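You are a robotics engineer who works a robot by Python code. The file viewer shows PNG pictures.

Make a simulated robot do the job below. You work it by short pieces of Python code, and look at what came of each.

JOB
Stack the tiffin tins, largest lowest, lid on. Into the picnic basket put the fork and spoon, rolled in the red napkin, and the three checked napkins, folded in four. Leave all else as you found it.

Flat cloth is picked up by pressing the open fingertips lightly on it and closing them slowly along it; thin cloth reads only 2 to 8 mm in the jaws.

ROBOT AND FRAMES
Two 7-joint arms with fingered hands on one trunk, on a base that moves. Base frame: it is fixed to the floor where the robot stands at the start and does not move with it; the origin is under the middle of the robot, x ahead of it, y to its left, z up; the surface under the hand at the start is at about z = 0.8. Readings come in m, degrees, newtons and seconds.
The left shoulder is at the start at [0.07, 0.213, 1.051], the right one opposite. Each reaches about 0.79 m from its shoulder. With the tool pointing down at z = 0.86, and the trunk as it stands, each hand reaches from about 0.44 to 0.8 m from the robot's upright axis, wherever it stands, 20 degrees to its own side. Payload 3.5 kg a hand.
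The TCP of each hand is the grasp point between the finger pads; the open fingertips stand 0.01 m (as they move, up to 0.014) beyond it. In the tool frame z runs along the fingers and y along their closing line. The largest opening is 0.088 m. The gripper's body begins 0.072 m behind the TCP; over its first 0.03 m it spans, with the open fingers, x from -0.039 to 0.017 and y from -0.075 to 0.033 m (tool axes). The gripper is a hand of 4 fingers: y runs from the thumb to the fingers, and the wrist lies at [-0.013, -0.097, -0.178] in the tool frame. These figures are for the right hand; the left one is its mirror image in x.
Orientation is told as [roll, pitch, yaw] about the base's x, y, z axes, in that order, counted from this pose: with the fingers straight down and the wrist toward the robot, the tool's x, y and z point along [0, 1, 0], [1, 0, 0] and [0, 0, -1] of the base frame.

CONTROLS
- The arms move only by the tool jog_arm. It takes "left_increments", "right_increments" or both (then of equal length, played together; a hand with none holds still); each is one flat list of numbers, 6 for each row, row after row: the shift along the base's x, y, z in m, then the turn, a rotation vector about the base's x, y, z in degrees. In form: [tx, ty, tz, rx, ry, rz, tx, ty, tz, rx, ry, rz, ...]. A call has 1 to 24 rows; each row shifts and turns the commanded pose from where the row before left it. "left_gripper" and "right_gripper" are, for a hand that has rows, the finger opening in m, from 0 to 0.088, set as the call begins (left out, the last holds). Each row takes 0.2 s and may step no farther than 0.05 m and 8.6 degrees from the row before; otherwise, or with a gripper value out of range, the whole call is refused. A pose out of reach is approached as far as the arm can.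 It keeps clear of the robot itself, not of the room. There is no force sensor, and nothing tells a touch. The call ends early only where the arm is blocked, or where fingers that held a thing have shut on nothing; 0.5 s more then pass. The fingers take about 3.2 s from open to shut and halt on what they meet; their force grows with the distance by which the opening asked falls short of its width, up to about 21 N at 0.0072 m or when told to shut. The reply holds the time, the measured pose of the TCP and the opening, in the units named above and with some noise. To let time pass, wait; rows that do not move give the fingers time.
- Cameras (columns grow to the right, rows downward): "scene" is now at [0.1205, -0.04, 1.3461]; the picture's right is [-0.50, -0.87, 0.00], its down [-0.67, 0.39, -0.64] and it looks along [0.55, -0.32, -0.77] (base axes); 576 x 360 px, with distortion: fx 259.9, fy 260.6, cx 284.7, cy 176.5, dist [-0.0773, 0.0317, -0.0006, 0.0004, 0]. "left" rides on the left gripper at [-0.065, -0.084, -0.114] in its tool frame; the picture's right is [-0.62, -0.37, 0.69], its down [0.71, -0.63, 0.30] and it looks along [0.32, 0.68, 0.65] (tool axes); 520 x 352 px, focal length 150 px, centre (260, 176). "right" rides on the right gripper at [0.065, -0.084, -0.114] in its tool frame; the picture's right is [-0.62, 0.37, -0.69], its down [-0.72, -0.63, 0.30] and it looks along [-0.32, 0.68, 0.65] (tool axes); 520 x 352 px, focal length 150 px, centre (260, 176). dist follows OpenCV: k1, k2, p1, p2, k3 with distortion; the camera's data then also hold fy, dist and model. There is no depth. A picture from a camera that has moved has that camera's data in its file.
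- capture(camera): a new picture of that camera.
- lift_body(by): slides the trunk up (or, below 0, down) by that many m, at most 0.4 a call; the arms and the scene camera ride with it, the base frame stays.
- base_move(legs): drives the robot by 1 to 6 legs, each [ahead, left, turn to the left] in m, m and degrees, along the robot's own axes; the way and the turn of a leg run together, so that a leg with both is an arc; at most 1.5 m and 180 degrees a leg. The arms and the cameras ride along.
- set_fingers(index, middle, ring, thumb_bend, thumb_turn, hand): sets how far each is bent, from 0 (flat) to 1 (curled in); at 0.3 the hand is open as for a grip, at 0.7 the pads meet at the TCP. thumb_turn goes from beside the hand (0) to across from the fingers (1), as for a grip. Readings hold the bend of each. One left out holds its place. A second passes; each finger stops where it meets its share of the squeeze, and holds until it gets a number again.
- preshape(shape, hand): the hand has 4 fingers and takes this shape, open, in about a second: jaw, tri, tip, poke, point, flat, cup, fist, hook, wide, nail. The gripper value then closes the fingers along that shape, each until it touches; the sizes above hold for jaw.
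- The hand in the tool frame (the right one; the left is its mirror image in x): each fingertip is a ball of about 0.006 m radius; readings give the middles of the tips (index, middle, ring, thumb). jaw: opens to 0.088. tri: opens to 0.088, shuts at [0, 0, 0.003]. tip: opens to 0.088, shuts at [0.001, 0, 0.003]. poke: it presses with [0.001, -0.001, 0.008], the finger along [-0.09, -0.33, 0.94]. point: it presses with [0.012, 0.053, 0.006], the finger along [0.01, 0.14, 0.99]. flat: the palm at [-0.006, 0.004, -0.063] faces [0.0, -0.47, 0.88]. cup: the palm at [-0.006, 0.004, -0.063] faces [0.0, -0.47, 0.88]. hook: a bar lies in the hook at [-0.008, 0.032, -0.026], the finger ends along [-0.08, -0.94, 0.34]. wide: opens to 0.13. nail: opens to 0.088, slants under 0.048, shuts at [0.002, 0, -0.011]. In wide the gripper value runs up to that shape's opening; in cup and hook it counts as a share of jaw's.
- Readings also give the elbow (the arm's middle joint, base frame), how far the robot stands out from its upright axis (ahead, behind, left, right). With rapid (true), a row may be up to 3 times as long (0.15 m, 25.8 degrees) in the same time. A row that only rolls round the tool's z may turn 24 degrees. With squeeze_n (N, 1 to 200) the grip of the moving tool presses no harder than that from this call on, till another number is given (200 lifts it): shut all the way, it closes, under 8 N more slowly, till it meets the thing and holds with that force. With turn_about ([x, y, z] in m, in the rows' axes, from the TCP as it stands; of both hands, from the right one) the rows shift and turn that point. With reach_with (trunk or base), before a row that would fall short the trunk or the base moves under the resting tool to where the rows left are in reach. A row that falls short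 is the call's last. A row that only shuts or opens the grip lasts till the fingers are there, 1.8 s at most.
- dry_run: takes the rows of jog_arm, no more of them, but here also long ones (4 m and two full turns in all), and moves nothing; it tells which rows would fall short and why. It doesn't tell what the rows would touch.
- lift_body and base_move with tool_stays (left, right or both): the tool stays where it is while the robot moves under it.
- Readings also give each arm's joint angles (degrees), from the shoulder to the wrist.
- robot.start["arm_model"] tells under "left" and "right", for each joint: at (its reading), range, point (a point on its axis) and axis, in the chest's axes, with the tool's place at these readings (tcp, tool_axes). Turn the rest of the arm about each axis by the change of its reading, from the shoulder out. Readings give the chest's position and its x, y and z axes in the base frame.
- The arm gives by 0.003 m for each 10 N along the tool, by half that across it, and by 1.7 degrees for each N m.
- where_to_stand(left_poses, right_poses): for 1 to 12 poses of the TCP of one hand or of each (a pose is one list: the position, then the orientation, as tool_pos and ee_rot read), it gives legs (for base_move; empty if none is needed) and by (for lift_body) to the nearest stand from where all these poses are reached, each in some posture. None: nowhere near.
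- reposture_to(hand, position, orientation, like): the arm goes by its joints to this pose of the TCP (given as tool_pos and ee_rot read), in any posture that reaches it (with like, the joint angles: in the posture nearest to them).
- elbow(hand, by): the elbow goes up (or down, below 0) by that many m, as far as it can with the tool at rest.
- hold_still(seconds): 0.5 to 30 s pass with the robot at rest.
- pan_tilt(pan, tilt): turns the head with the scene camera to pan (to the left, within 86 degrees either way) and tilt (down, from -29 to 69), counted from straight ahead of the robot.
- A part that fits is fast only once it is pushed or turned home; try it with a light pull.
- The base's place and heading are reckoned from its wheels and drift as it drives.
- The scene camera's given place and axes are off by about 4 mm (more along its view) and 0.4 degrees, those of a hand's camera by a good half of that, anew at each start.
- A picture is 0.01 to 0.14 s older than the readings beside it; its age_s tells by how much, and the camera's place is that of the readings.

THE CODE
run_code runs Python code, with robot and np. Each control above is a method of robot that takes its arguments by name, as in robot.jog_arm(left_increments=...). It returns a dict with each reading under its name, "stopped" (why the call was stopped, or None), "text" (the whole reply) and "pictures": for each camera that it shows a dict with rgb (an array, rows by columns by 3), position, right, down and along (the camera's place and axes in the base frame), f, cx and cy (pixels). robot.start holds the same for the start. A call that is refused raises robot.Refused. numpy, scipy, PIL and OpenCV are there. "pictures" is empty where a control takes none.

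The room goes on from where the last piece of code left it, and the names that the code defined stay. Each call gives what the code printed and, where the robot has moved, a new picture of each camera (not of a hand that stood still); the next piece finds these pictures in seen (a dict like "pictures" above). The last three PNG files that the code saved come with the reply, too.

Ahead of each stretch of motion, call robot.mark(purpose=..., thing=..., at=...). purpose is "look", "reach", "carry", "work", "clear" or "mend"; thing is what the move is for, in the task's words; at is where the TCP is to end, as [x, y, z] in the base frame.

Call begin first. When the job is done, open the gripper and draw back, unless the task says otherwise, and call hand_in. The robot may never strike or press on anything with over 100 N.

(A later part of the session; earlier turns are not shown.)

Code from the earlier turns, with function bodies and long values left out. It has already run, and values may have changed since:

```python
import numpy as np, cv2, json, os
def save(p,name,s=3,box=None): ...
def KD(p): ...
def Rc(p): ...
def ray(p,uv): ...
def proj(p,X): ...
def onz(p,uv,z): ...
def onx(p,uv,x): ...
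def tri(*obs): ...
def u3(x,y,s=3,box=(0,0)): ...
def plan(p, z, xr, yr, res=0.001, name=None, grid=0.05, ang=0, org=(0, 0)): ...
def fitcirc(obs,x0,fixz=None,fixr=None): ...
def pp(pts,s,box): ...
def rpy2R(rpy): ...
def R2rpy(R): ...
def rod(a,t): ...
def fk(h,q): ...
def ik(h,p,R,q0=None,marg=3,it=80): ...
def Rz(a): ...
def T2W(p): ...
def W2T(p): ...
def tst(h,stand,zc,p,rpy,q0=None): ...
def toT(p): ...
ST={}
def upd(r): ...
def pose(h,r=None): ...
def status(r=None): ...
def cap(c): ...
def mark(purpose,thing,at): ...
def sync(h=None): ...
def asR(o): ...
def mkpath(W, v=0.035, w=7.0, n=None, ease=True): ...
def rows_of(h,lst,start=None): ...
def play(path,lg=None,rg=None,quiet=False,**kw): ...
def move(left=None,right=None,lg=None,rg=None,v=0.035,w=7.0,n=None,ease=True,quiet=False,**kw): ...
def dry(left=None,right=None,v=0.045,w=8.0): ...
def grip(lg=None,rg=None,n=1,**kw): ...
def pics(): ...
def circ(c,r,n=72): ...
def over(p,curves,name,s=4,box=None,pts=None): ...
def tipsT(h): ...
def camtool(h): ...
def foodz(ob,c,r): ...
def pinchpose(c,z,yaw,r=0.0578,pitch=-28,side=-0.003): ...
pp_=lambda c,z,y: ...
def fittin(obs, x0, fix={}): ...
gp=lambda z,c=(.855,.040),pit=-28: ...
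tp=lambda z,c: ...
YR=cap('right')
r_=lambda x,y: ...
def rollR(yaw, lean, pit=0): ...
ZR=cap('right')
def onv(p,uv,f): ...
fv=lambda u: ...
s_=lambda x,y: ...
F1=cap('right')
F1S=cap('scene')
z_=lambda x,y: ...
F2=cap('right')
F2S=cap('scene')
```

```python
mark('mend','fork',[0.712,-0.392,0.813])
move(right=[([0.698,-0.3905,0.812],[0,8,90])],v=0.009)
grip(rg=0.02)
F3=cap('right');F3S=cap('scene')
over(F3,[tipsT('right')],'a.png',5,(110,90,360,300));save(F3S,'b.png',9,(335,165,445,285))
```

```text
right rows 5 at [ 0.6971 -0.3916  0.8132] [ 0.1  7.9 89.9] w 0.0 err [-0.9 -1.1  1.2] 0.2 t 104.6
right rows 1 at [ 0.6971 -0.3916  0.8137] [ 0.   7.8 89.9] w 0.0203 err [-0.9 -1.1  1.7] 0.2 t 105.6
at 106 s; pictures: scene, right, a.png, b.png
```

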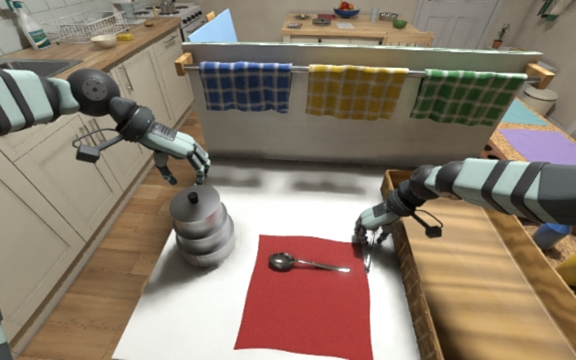

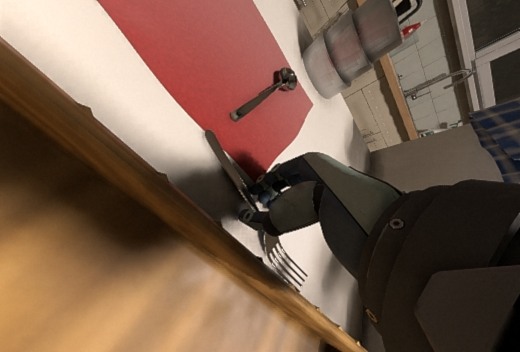

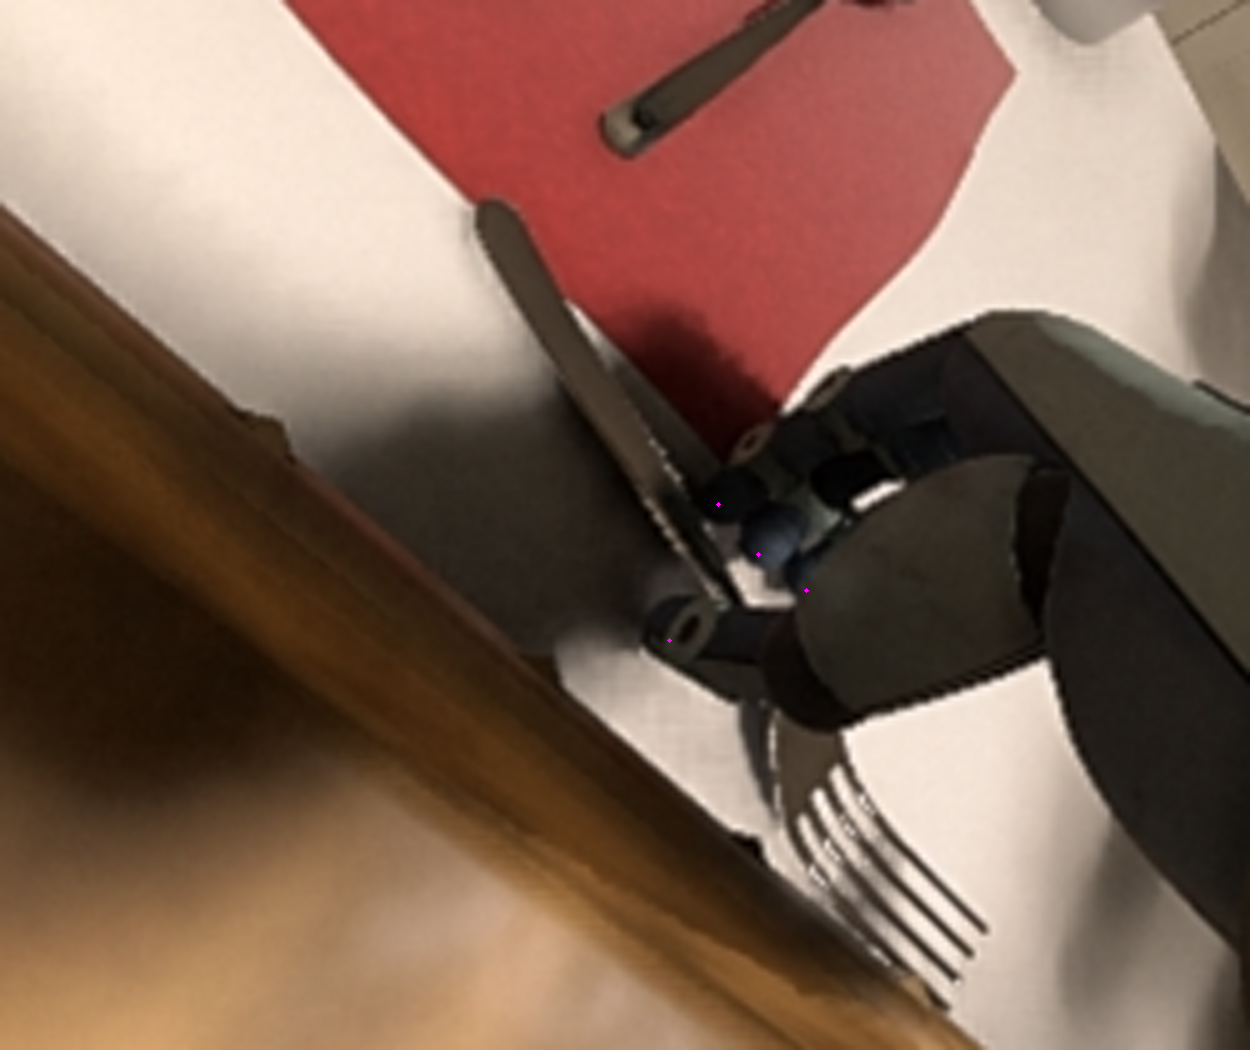

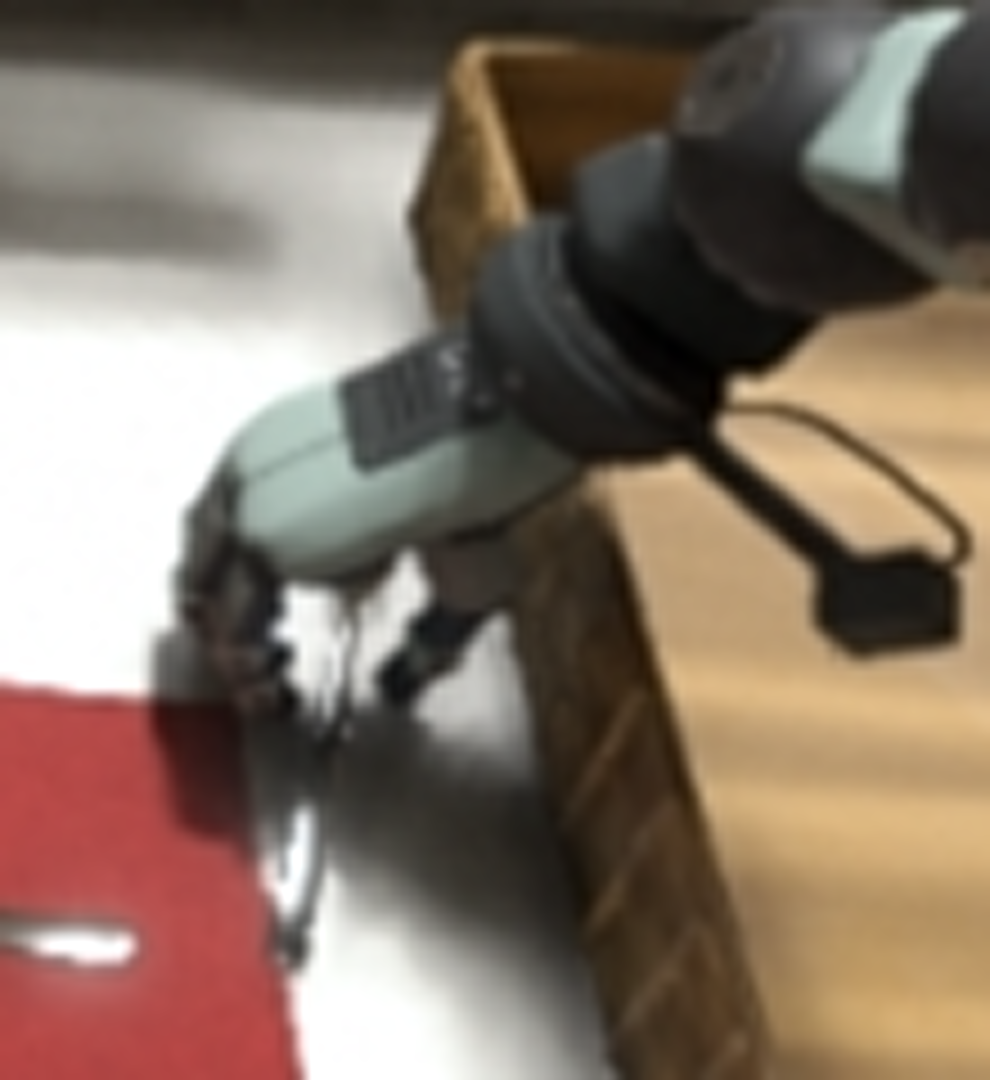

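```python
z_=lambda x,y:np.array(u3(x,y,5,(110,90)))+[-0.5,0.8];s_=lambda x,y:u3(x,y,9,(335,165))
e=onz(F3,z_(492,203),.804);t=onz(F3,z_(965,968),.8205);print(e,t,np.linalg.norm(t-e),np.degrees(np.arctan2(t[1]-e[1],t[0]-e[0])))
print(tri((F3,z_(492,203)),(F3S,s_(292,965))))
fv=lambda u:e[1]+(u-e[0])*(t[1]-e[1])/(t[0]-e[0])
for a in((570,345),(640,460),(690,535),(735,603)): print(onv(F3,z_(*a),fv))
print(onz(F3S,s_(340,690),.812),onz(F3S,s_(292,965),.804),tipsT('right'))
```

```text
[ 0.6155 -0.3646  0.804 ] [ 0.7986 -0.4198  0.8205] 0.19192243991737962 -16.791092513405385
(array([ 0.6152, -0.3675,  0.8071]), [0.0009, 0.0009])
[ 0.6459 -0.3738  0.8036]
[ 0.6725 -0.3818  0.8056]
[ 0.6905 -0.3872  0.8084]
[ 0.7069 -0.3922  0.8108]
[ 0.6946 -0.3909  0.812 ] [ 0.616  -0.3688  0.804 ] [[ 0.6918 -0.3759  0.8086]
 [ 0.7074 -0.3765  0.8078]
 [ 0.7209 -0.3762  0.8116]
 [ 0.697  -0.408   0.8131]]
at 106 s; pictures: none, as the robot has not moved
```

```python
move(right=[([0.7153,-0.3950,0.8118],[0,7,74])],n=4)
grip(rg=0.002,squeeze_n=5);print(ST['right_fingertips'])
F4=cap('right')
mark('carry','fork',[0.622,-0.238,0.83])
move(right=[([0.715,-0.3935,0.838],[0,6,74])],v=0.008);print(ST['right_fingertips'])
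F2=cap('right');F2S=cap('scene')
save(np.hstack([F4['rgb'][90:300,170:340],F2['rgb'][90:300,170:340]]),'a.png',5);save(F2S,'b.png',9,(335,165,445,285))
```

```text
right rows 4 at [ 0.7134 -0.3954  0.8142] [ 0.3  6.9 74.3] w 0.0196 err [-1.9 -0.4  2.4] 0.4 t 106.7
right rows 1 at [ 0.7142 -0.3963  0.813 ] [ 0.1  7.1 74.3] w 0.0073 err [-1.1 -1.3  1.2] 0.3 t 108.0
[[0.005, 0.0071, 0.0032], [-0.0093, 0.0083, 0.0023], [-0.023, 0.0106, 0.0005], [0.0006, -0.0087, 0.0023]]
right rows 5 at [ 0.714  -0.3947  0.839 ] [ 0.1  6.  74.3] w 0.0018 err [-1.  -1.2  1. ] 0.3 t 109.6
[[0.0054, 0.0041, 0.003], [-0.0085, 0.0074, 0.003], [-0.023, 0.0106, 0.0005], [0.0003, -0.0055, 0.0023]]
at 110 s; pictures: scene, right, a.png, b.png
```

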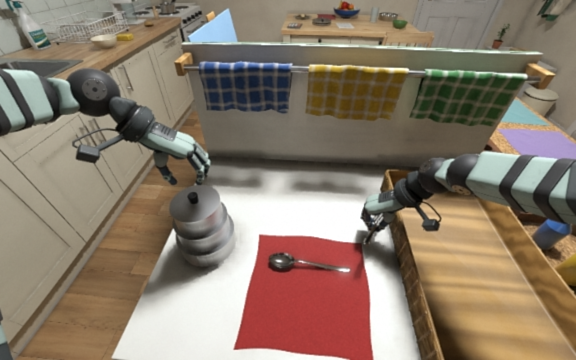

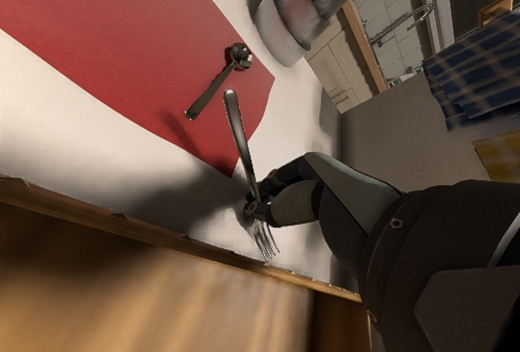

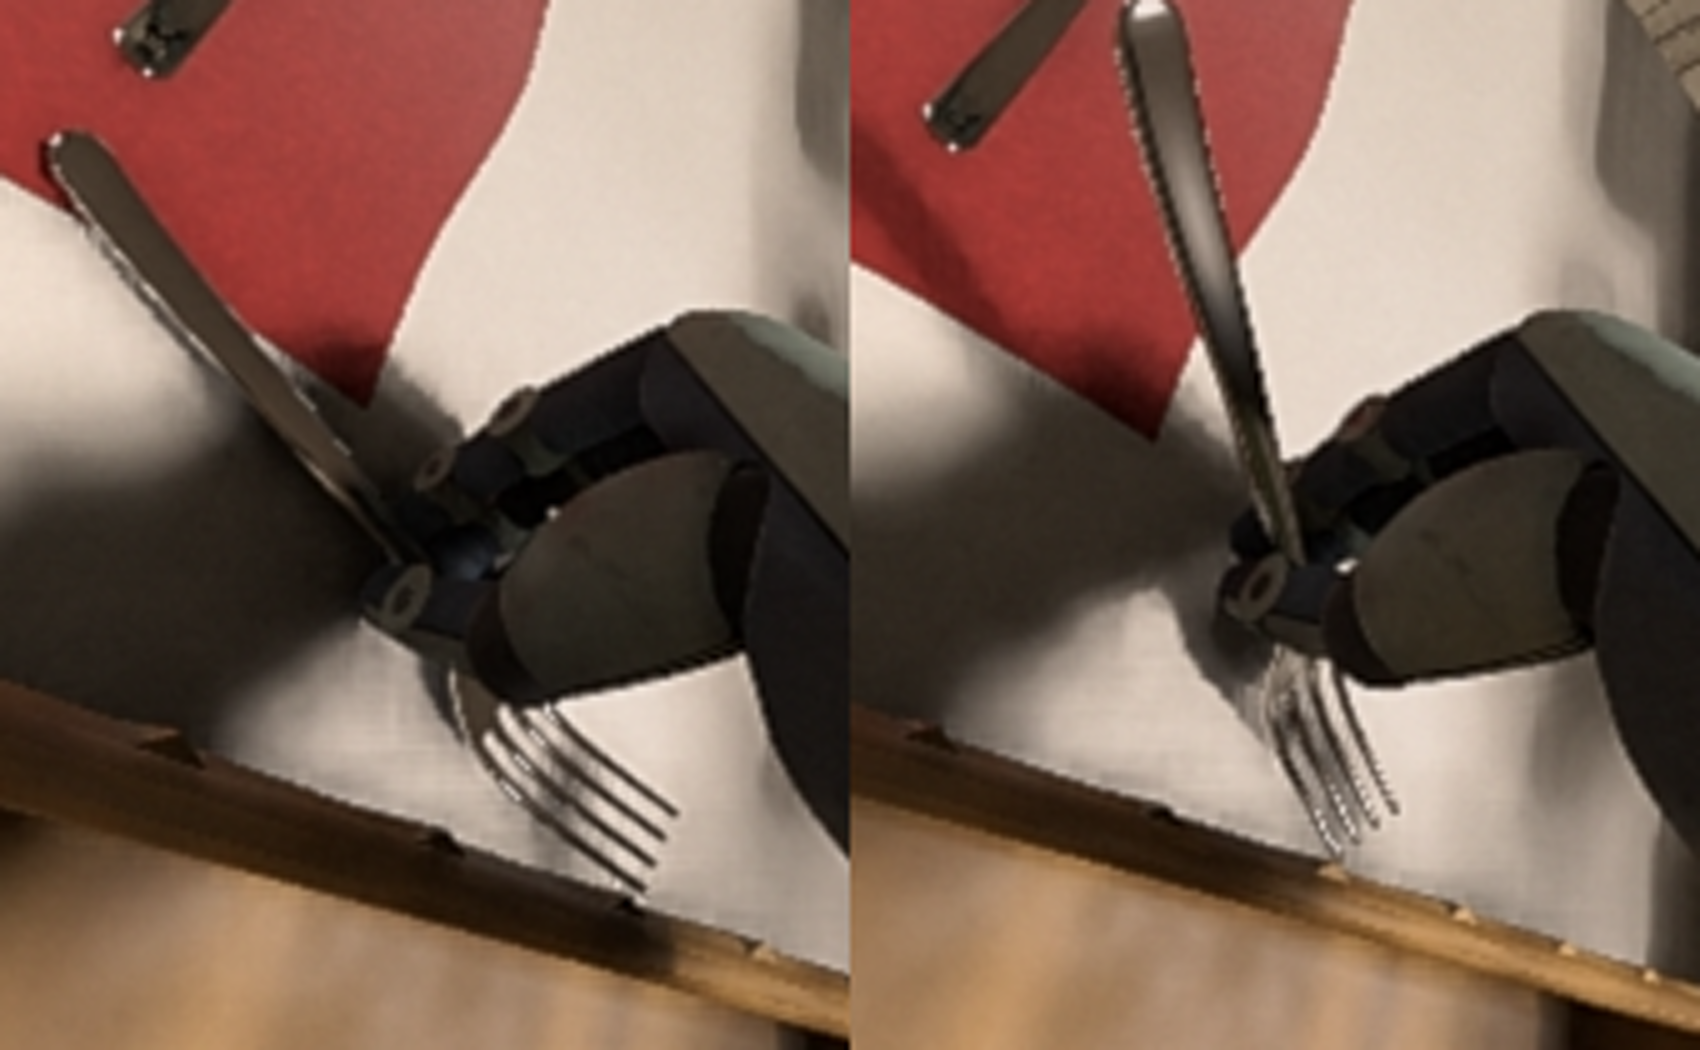

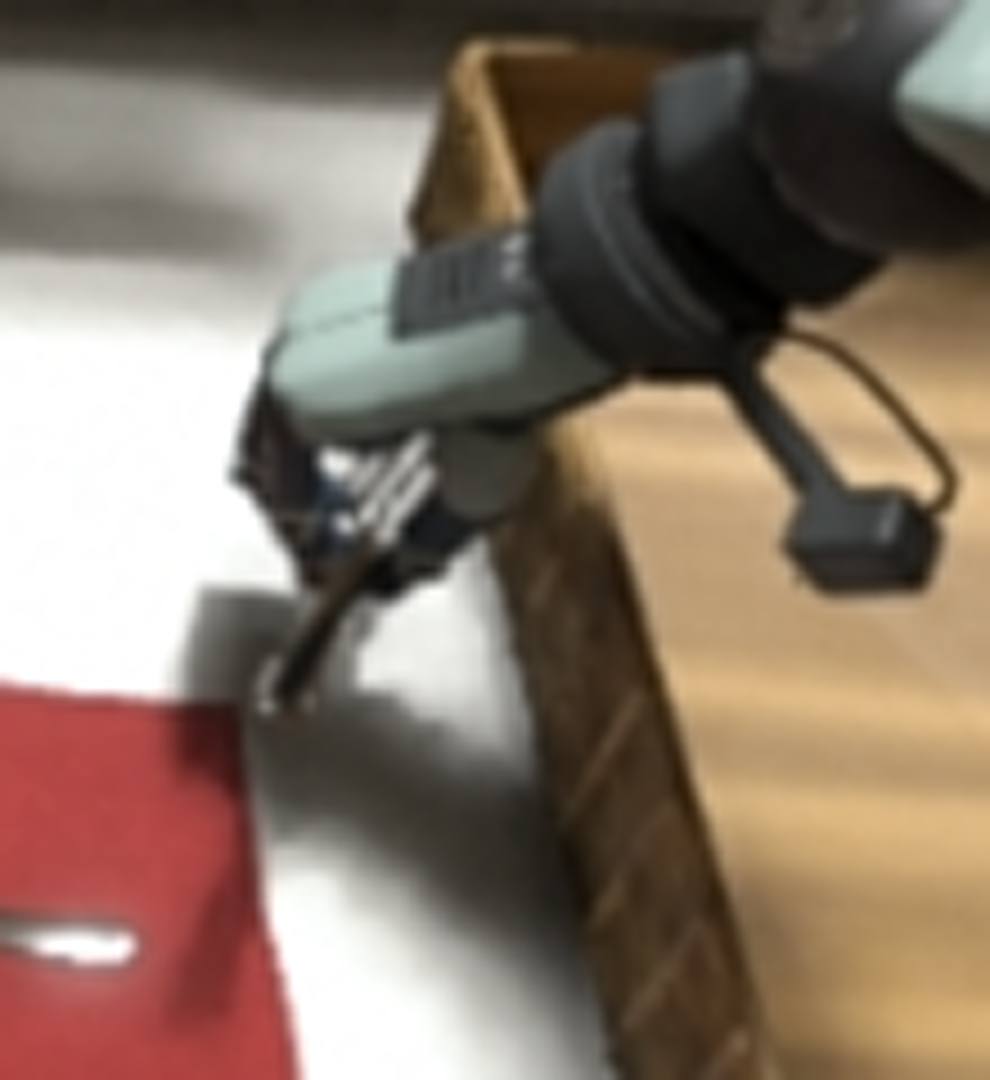

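```python
z_=lambda x,y:np.array(u3(x-850,y,5,(170,90)))+[-0.5,0.8];s_=lambda x,y:u3(x,y,9,(335,165))
E=tri((F2,z_(1148,0)),(F2S,s_(283,705)));print('end',E)
o,d=ray(F2,z_(1370,835))
for t in np.arange(0.17,0.25,0.01):
    X=o+d*t;print(X,round(np.linalg.norm(X-E[0]),4),(proj(F2S,X)[0]-[335,165]+.5)*9)
print(tipsT('right'))
im=F2['rgb'][175:275,225:305].astype(float);im=(255*(im/255)**0.55).astype('u1');save(im,'a.png',12)
```

```text
end (array([ 0.636 , -0.351 ,  0.8883]), [0.0003, 0.0003])
[ 0.7534 -0.4346  0.8442] 0.1507 [489.3739 458.2394]
[ 0.7605 -0.4339  0.8372] 0.1581 [475.5085 454.2176]
[ 0.7677 -0.4333  0.8303] 0.1658 [462.0422 450.3111]
[ 0.7748 -0.4326  0.8233] 0.1737 [448.9582 446.5152]
[ 0.782  -0.432   0.8164] 0.1818 [436.2404 442.8251]
[ 0.7891 -0.4313  0.8094] 0.1901 [423.8738 439.2365]
[ 0.7963 -0.4307  0.8024] 0.1986 [411.844  435.7454]
[ 0.8034 -0.4301  0.7955] 0.2072 [400.1377 432.3478]
[[ 0.7098 -0.3896  0.8356]
 [ 0.7241 -0.3902  0.8352]
 [ 0.739  -0.3908  0.8374]
 [ 0.7121 -0.4001  0.8373]]
at 110 s; pictures: a.png
```

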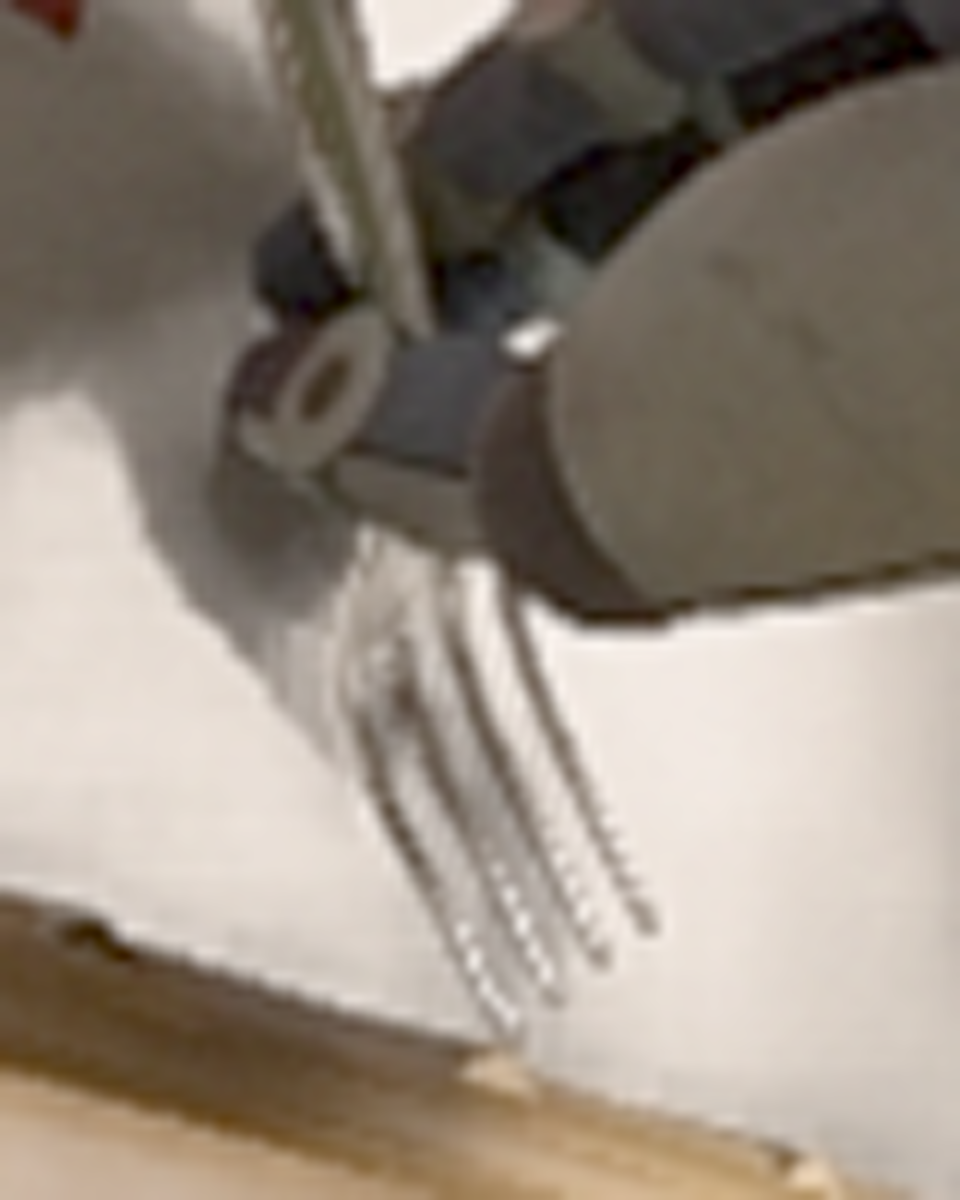

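```python
grip(rg=0.0,squeeze_n=20);print(ST['right_fingertips'])
move(right=[([0.708,-0.384,0.851],[0,5,70])],v=0.006);print(ST['right_fingertips'])
F5=cap('right');F5S=cap('scene')
im=np.hstack([F2['rgb'][70:300,170:340],F5['rgb'][70:300,170:340]]).astype(float);save((255*(im/255)**0.7).astype('u1'),'a.png',5);save(F5S,'b.png',9,(335,165,445,285))
```

```text
right rows 1 at [ 0.714  -0.3946  0.8389] [ 0.   6.  74.3] w 0.0018 err [-1.  -1.1  0.9] 0.3 t 110.3
[[0.0054, 0.0041, 0.003], [-0.009, 0.0045, 0.0016], [-0.0226, 0.0091, 0.0001], [0.0001, -0.0016, 0.0005]]
right rows 4 at [ 0.7069 -0.3854  0.8521] [ 0.2  4.9 70. ] w 0.0 err [-1.1 -1.4  1.1] 0.2 t 111.6
[[0.0063, -0.0012, 0.0015], [-0.009, 0.0045, 0.0016], [-0.0233, 0.006, -0.0006], [-0.0007, 0.0037, -0.0018]]
at 112 s; pictures: scene, right, a.png, b.png
```

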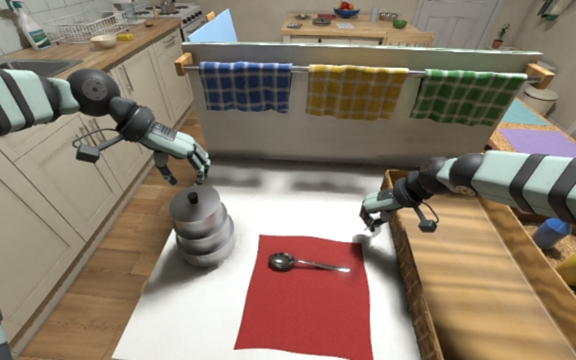

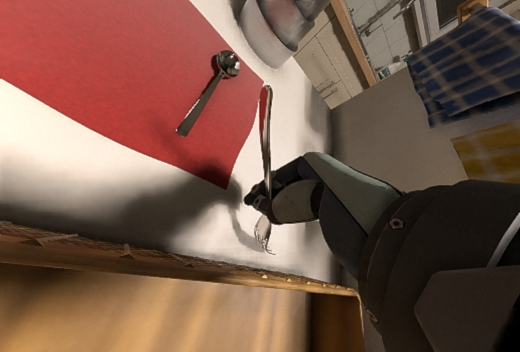

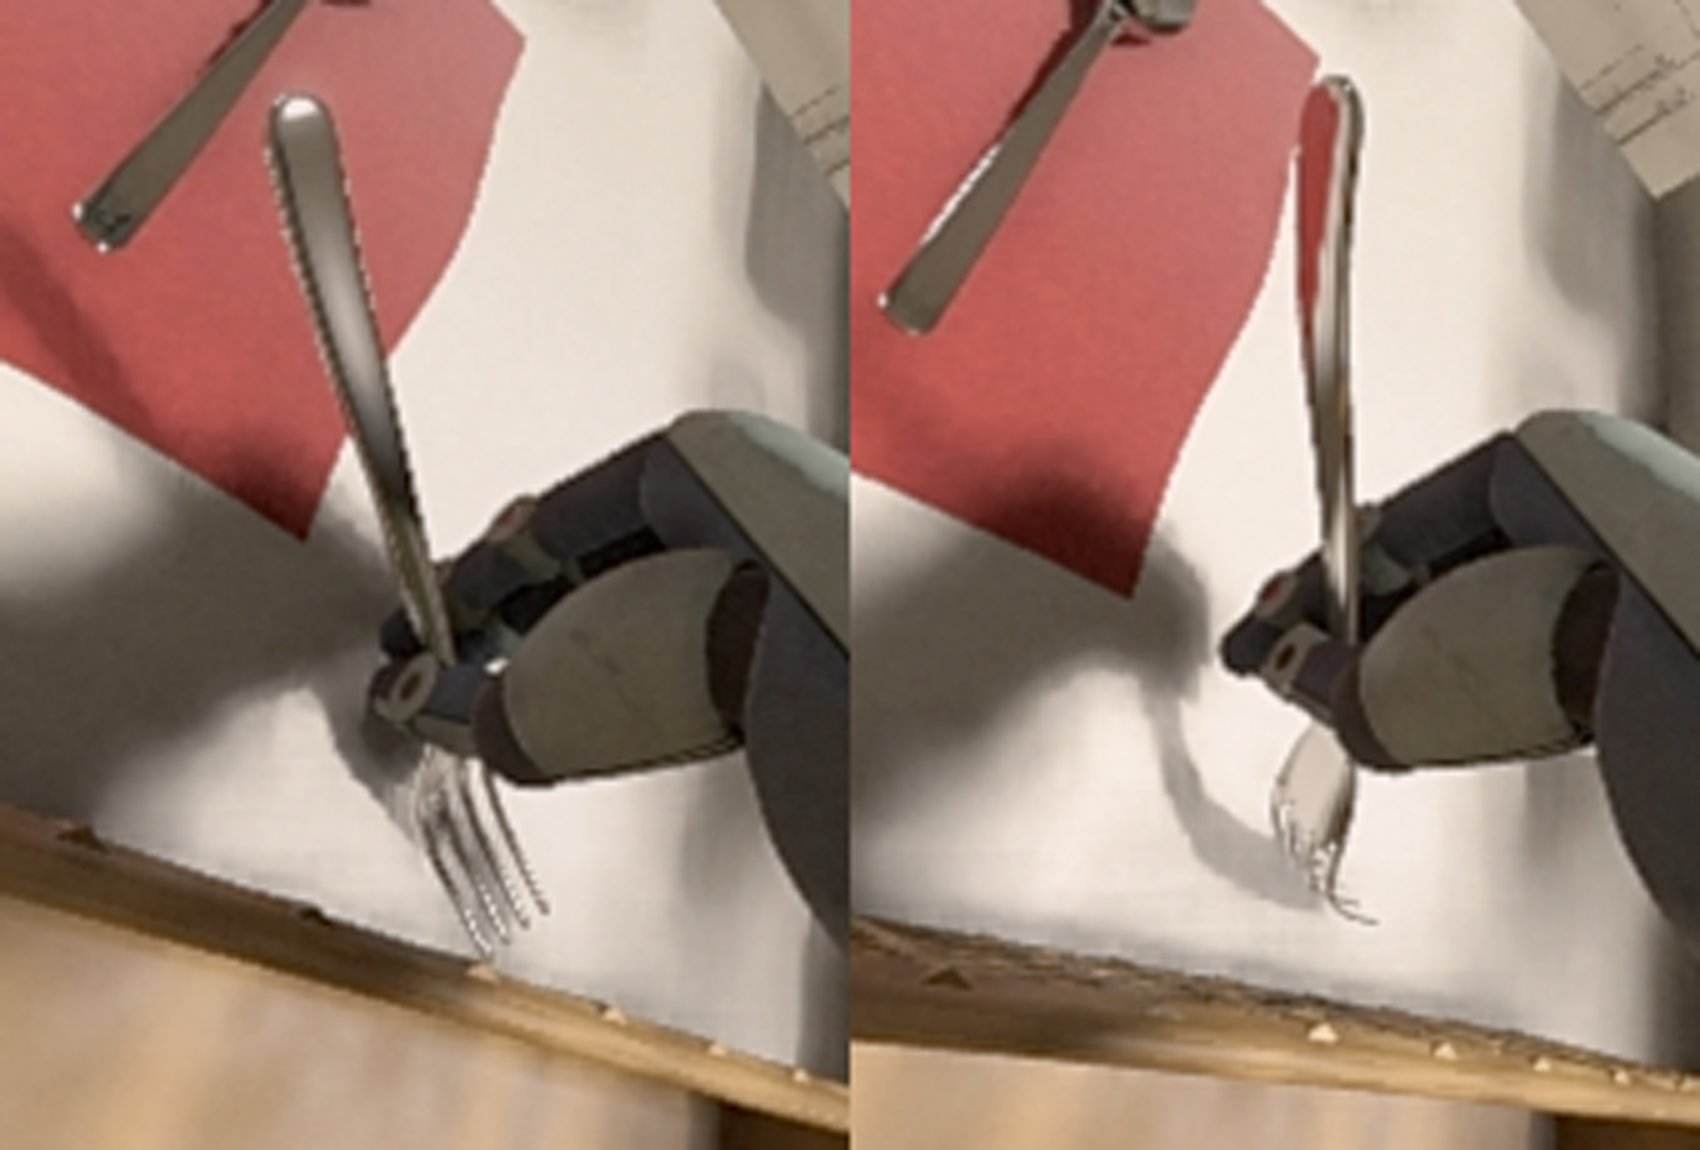

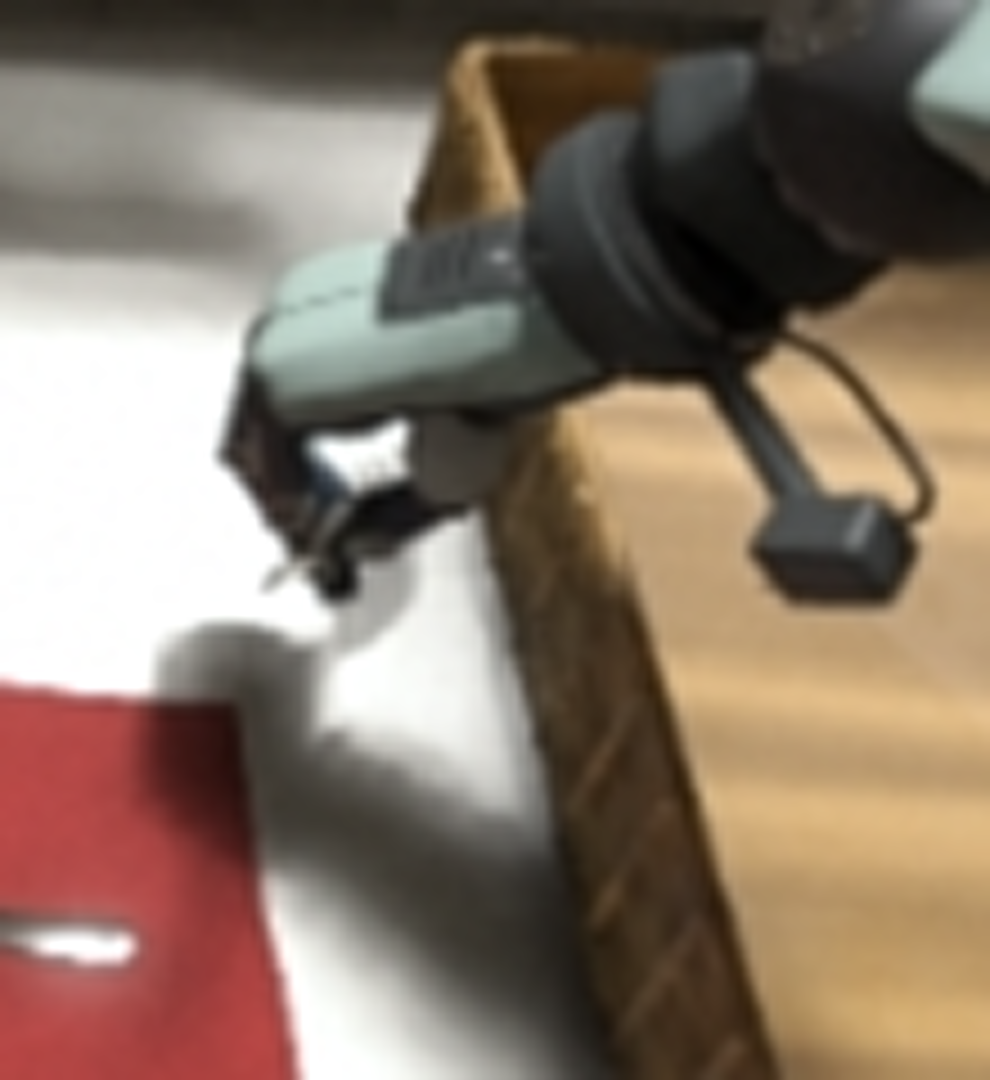

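```python
mark('mend','fork',[0.715,-0.385,0.817])
move(right=[([0.698,-0.380,0.812],[0,4,70])],v=0.009)
grip(rg=0.026,squeeze_n=8)
move(right=[([0.708,-0.380,0.84],[0,0,70])],v=0.015)
upd(robot.preshape(shape='tri',hand='right'));print(ST['right_fingertips'])
F6=cap('right');F6S=cap('scene')
over(F6,[tipsT('right')],'a.png',5,(110,90,360,300));save(F6S,'b.png',9,(335,165,445,285))
```

```text
right rows 6 at [ 0.6967 -0.3801  0.8133] [-0.   4.3 70. ] w 0.0 err [-1.3 -0.1  1.3] 0.3 t 113.9
right rows 1 at [ 0.6966 -0.3802  0.8138] [-0.   4.3 70. ] w 0.0262 err [-1.4 -0.2  1.8] 0.3 t 115.0
right rows 2 at [ 0.7069 -0.3805  0.8402] [-0.1  0.3 70. ] w 0.0266 err [-1.1 -0.5  0.2] 0.3 t 116.5
[[0.0068, 0.0488, 0.0026], [-0.0086, 0.0493, 0.0044], [-0.0207, -0.0062, -0.0439], [0.0008, -0.0495, 0.002]]
at 117 s; pictures: scene, right, a.png, b.png
```

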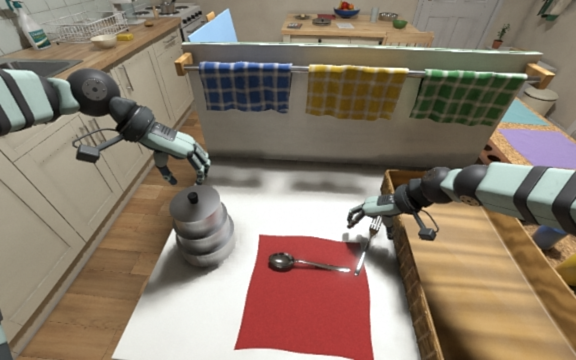

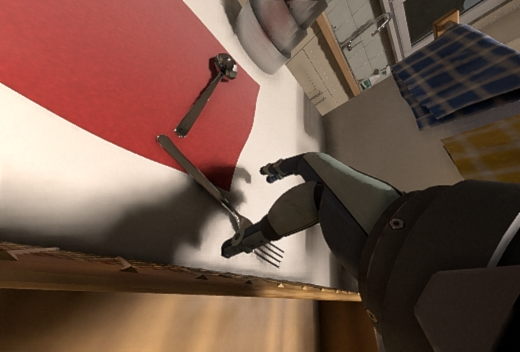

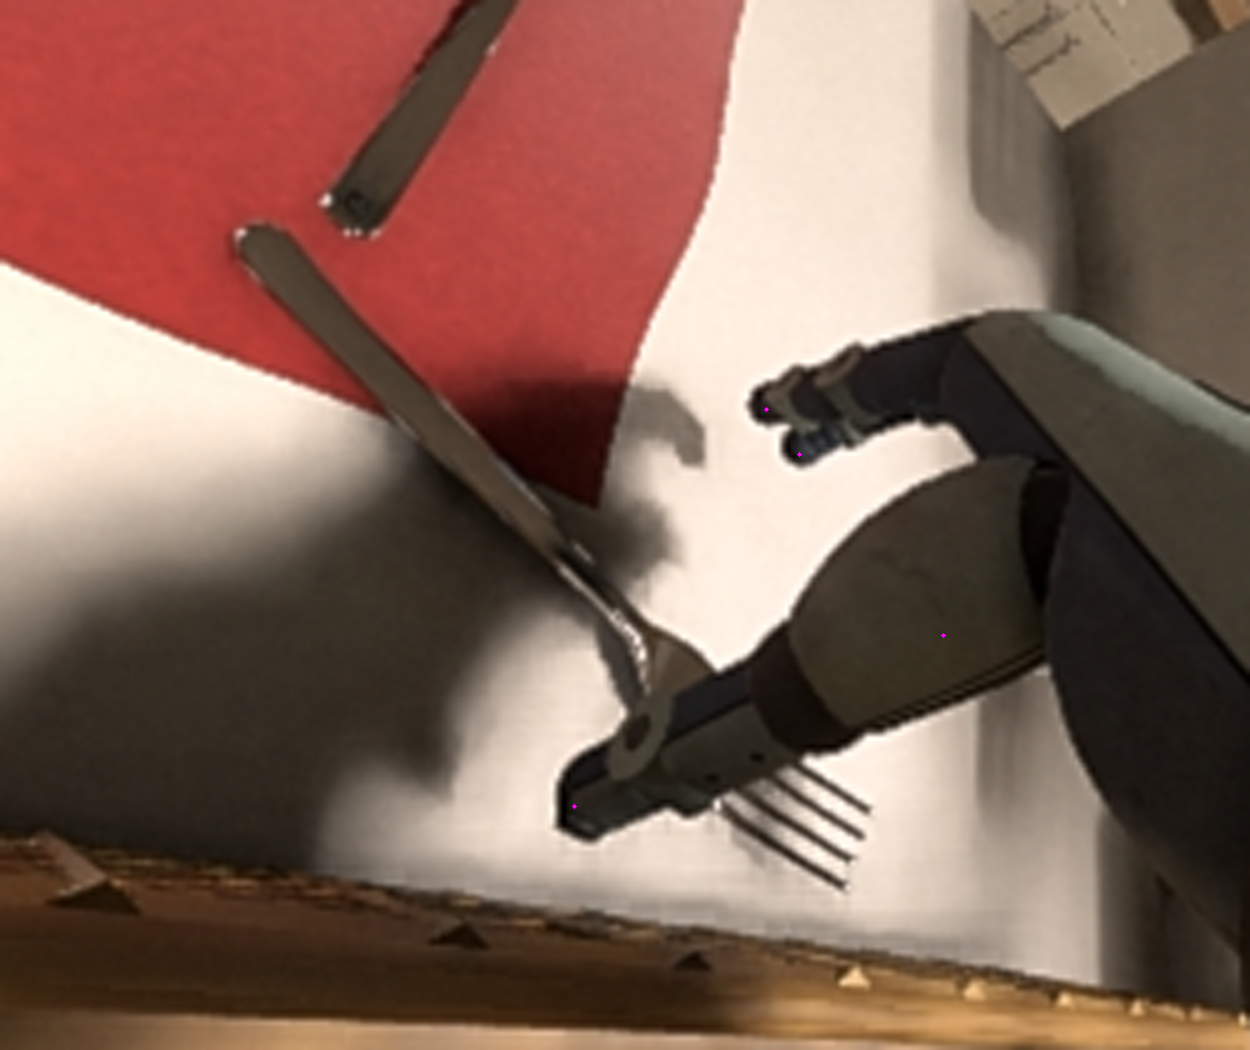

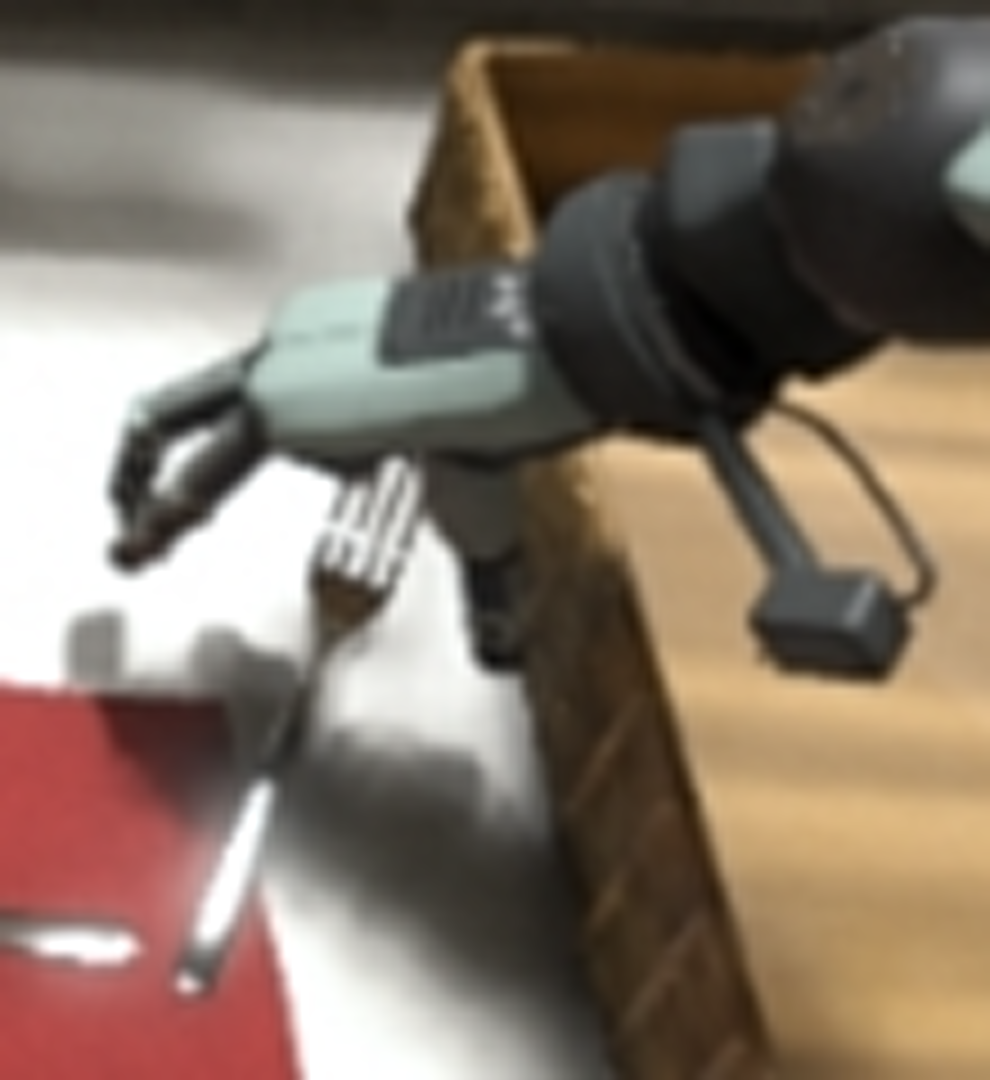

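```python
z_=lambda x,y:np.array(u3(x,y,5,(110,90)))+[-0.5,0.8];s_=lambda x,y:u3(x,y,9,(335,165))
e=onz(F6,z_(248,230),.805);t=onz(F6,z_(858,848),.8205);print(e,t,np.linalg.norm(t-e),np.degrees(np.arctan2(t[1]-e[1],t[0]-e[0])))
print(tri((F6,z_(248,230)),(F6S,s_(190,992))),'neck root',tri((F6,z_(638,632)),(F6S,s_(330,640))))
fv=lambda u:e[1]+(u-e[0])*(t[1]-e[1])/(t[0]-e[0])
for a in((440,440),(530,515),(570,555),(605,595),(638,632)):
    X=onv(F6,z_(*a),fv);print(X,round(np.linalg.norm((X-e)[:2]),4))
print(onz(F6S,s_(305,700),.813),onz(F6S,s_(190,992),.805))
```

```text
[ 0.608  -0.3415  0.805 ] [ 0.7823 -0.4216  0.8205] 0.19244915762949957 -24.70045765070135
(array([ 0.6073, -0.3417,  0.8044]), [0.0008, 0.0008]) neck root (array([ 0.7088, -0.3897,  0.8149]), [0.0, 0.0])
[ 0.6562 -0.3637  0.8048] 0.0531
[ 0.6777 -0.3735  0.8114] 0.0767
[ 0.6888 -0.3786  0.8126] 0.0889
[ 0.7    -0.3838  0.8122] 0.1012
[ 0.7108 -0.3887  0.812 ] 0.1131
[ 0.6899 -0.3805  0.813 ] [ 0.6062 -0.3419  0.805 ]
at 117 s; pictures: none, as the robot has not moved
```

```python
move(right=[([0.7065,-0.386,0.836],[0,0,65])],rg=0.018,n=8,squeeze_n=200)
move(right=[([0.7065,-0.386,0.8165],[0,0,65])],v=0.008)
grip(rg=0.001,squeeze_n=6);print(ST['right_fingertips'])
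F4=cap('right')
mark('carry','fork',[0.622,-0.243,0.83])
move(right=[([0.706,-0.385,0.836],None)],v=0.007);print(ST['right_fingertips'])
F2=cap('right');F2S=cap('scene')
im=np.hstack([F4['rgb'][90:300,150:320],F2['rgb'][90:300,150:320]]).astype(float);save((255*(im/255)**0.7).astype('u1'),'a.png',5);save(F2S,'b.png',9,(335,165,445,285))
```

```text
right rows 8 at [ 0.7044 -0.3867  0.8364] [ 0.1 -0.1 65.1] w 0.0192 err [-2.1 -0.7  0.4] 0.2 t 119.4
right rows 4 at [ 0.705  -0.3866  0.8169] [ 0.1 -0.1 65. ] w 0.0192 err [-1.5 -0.6  0.4] 0.1 t 120.5
right rows 1 at [ 0.7047 -0.3866  0.8174] [ 0.1 -0.1 65.1] w 0.0042 err [-1.8 -0.6  0.9] 0.2 t 122.0
[[0.0073, 0.0059, 0.003], [-0.0067, 0.0069, 0.0033], [-0.0207, -0.0051, -0.05], [0.0001, -0.0102, 0.0021]]
STOPPED stopped in row 4 (right hand): the held thing left the tool; the commanded pose is now the measured one
clock: 123.5
left_tool_pos: [0.6474, -0.1001, 1.0196]
left_ee_rot: [0.0, -0.1, -90.4]
left_width: 0.036
left_shape: jaw
left_bend: [0.54, 0.54, 0.54, 0.54, 1.0]
left_fingertips: [[-0.0048, 0.0239, 0.0034], [0.0094, 0.0229, 0.0031], [0.0234, 0.0238, -0.0003], [-0.0004, -0.0253, 0.0028]]
left_joint angles: [151.7, 13.2, -21.5, 86.6, -67.7, -51.7, -46.3]
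left_elbow: [0.4129, 0.0031, 1.2879]
right_tool_pos: [0.6251, -0.5039, 0.8361]
right_ee_rot: [0.1, -0.1, 54.9]
right_width: 0.0
right_shape: tri
right_bend: [0.7, 0.71, 0.95, 0.7, 1.0]
right_fingertips: [[0.0077, 0.001, 0.0035], [-0.0085, 0.0022,
right rows 4 at [ 0.7045 -0.3852  0.8361] [ 0.1 -0.1 65.1] w 0.0 err [0. 0. 0.] 0.0 t 123.5
[[0.0077, 0.001, 0.0035], [-0.0085, 0.0022, 0.0022], [-0.0211, -0.0053, -0.0471], [-0.0001, -0.0044, 0.0016]]
at 123 s; pictures: scene, right, a.png, b.png
```

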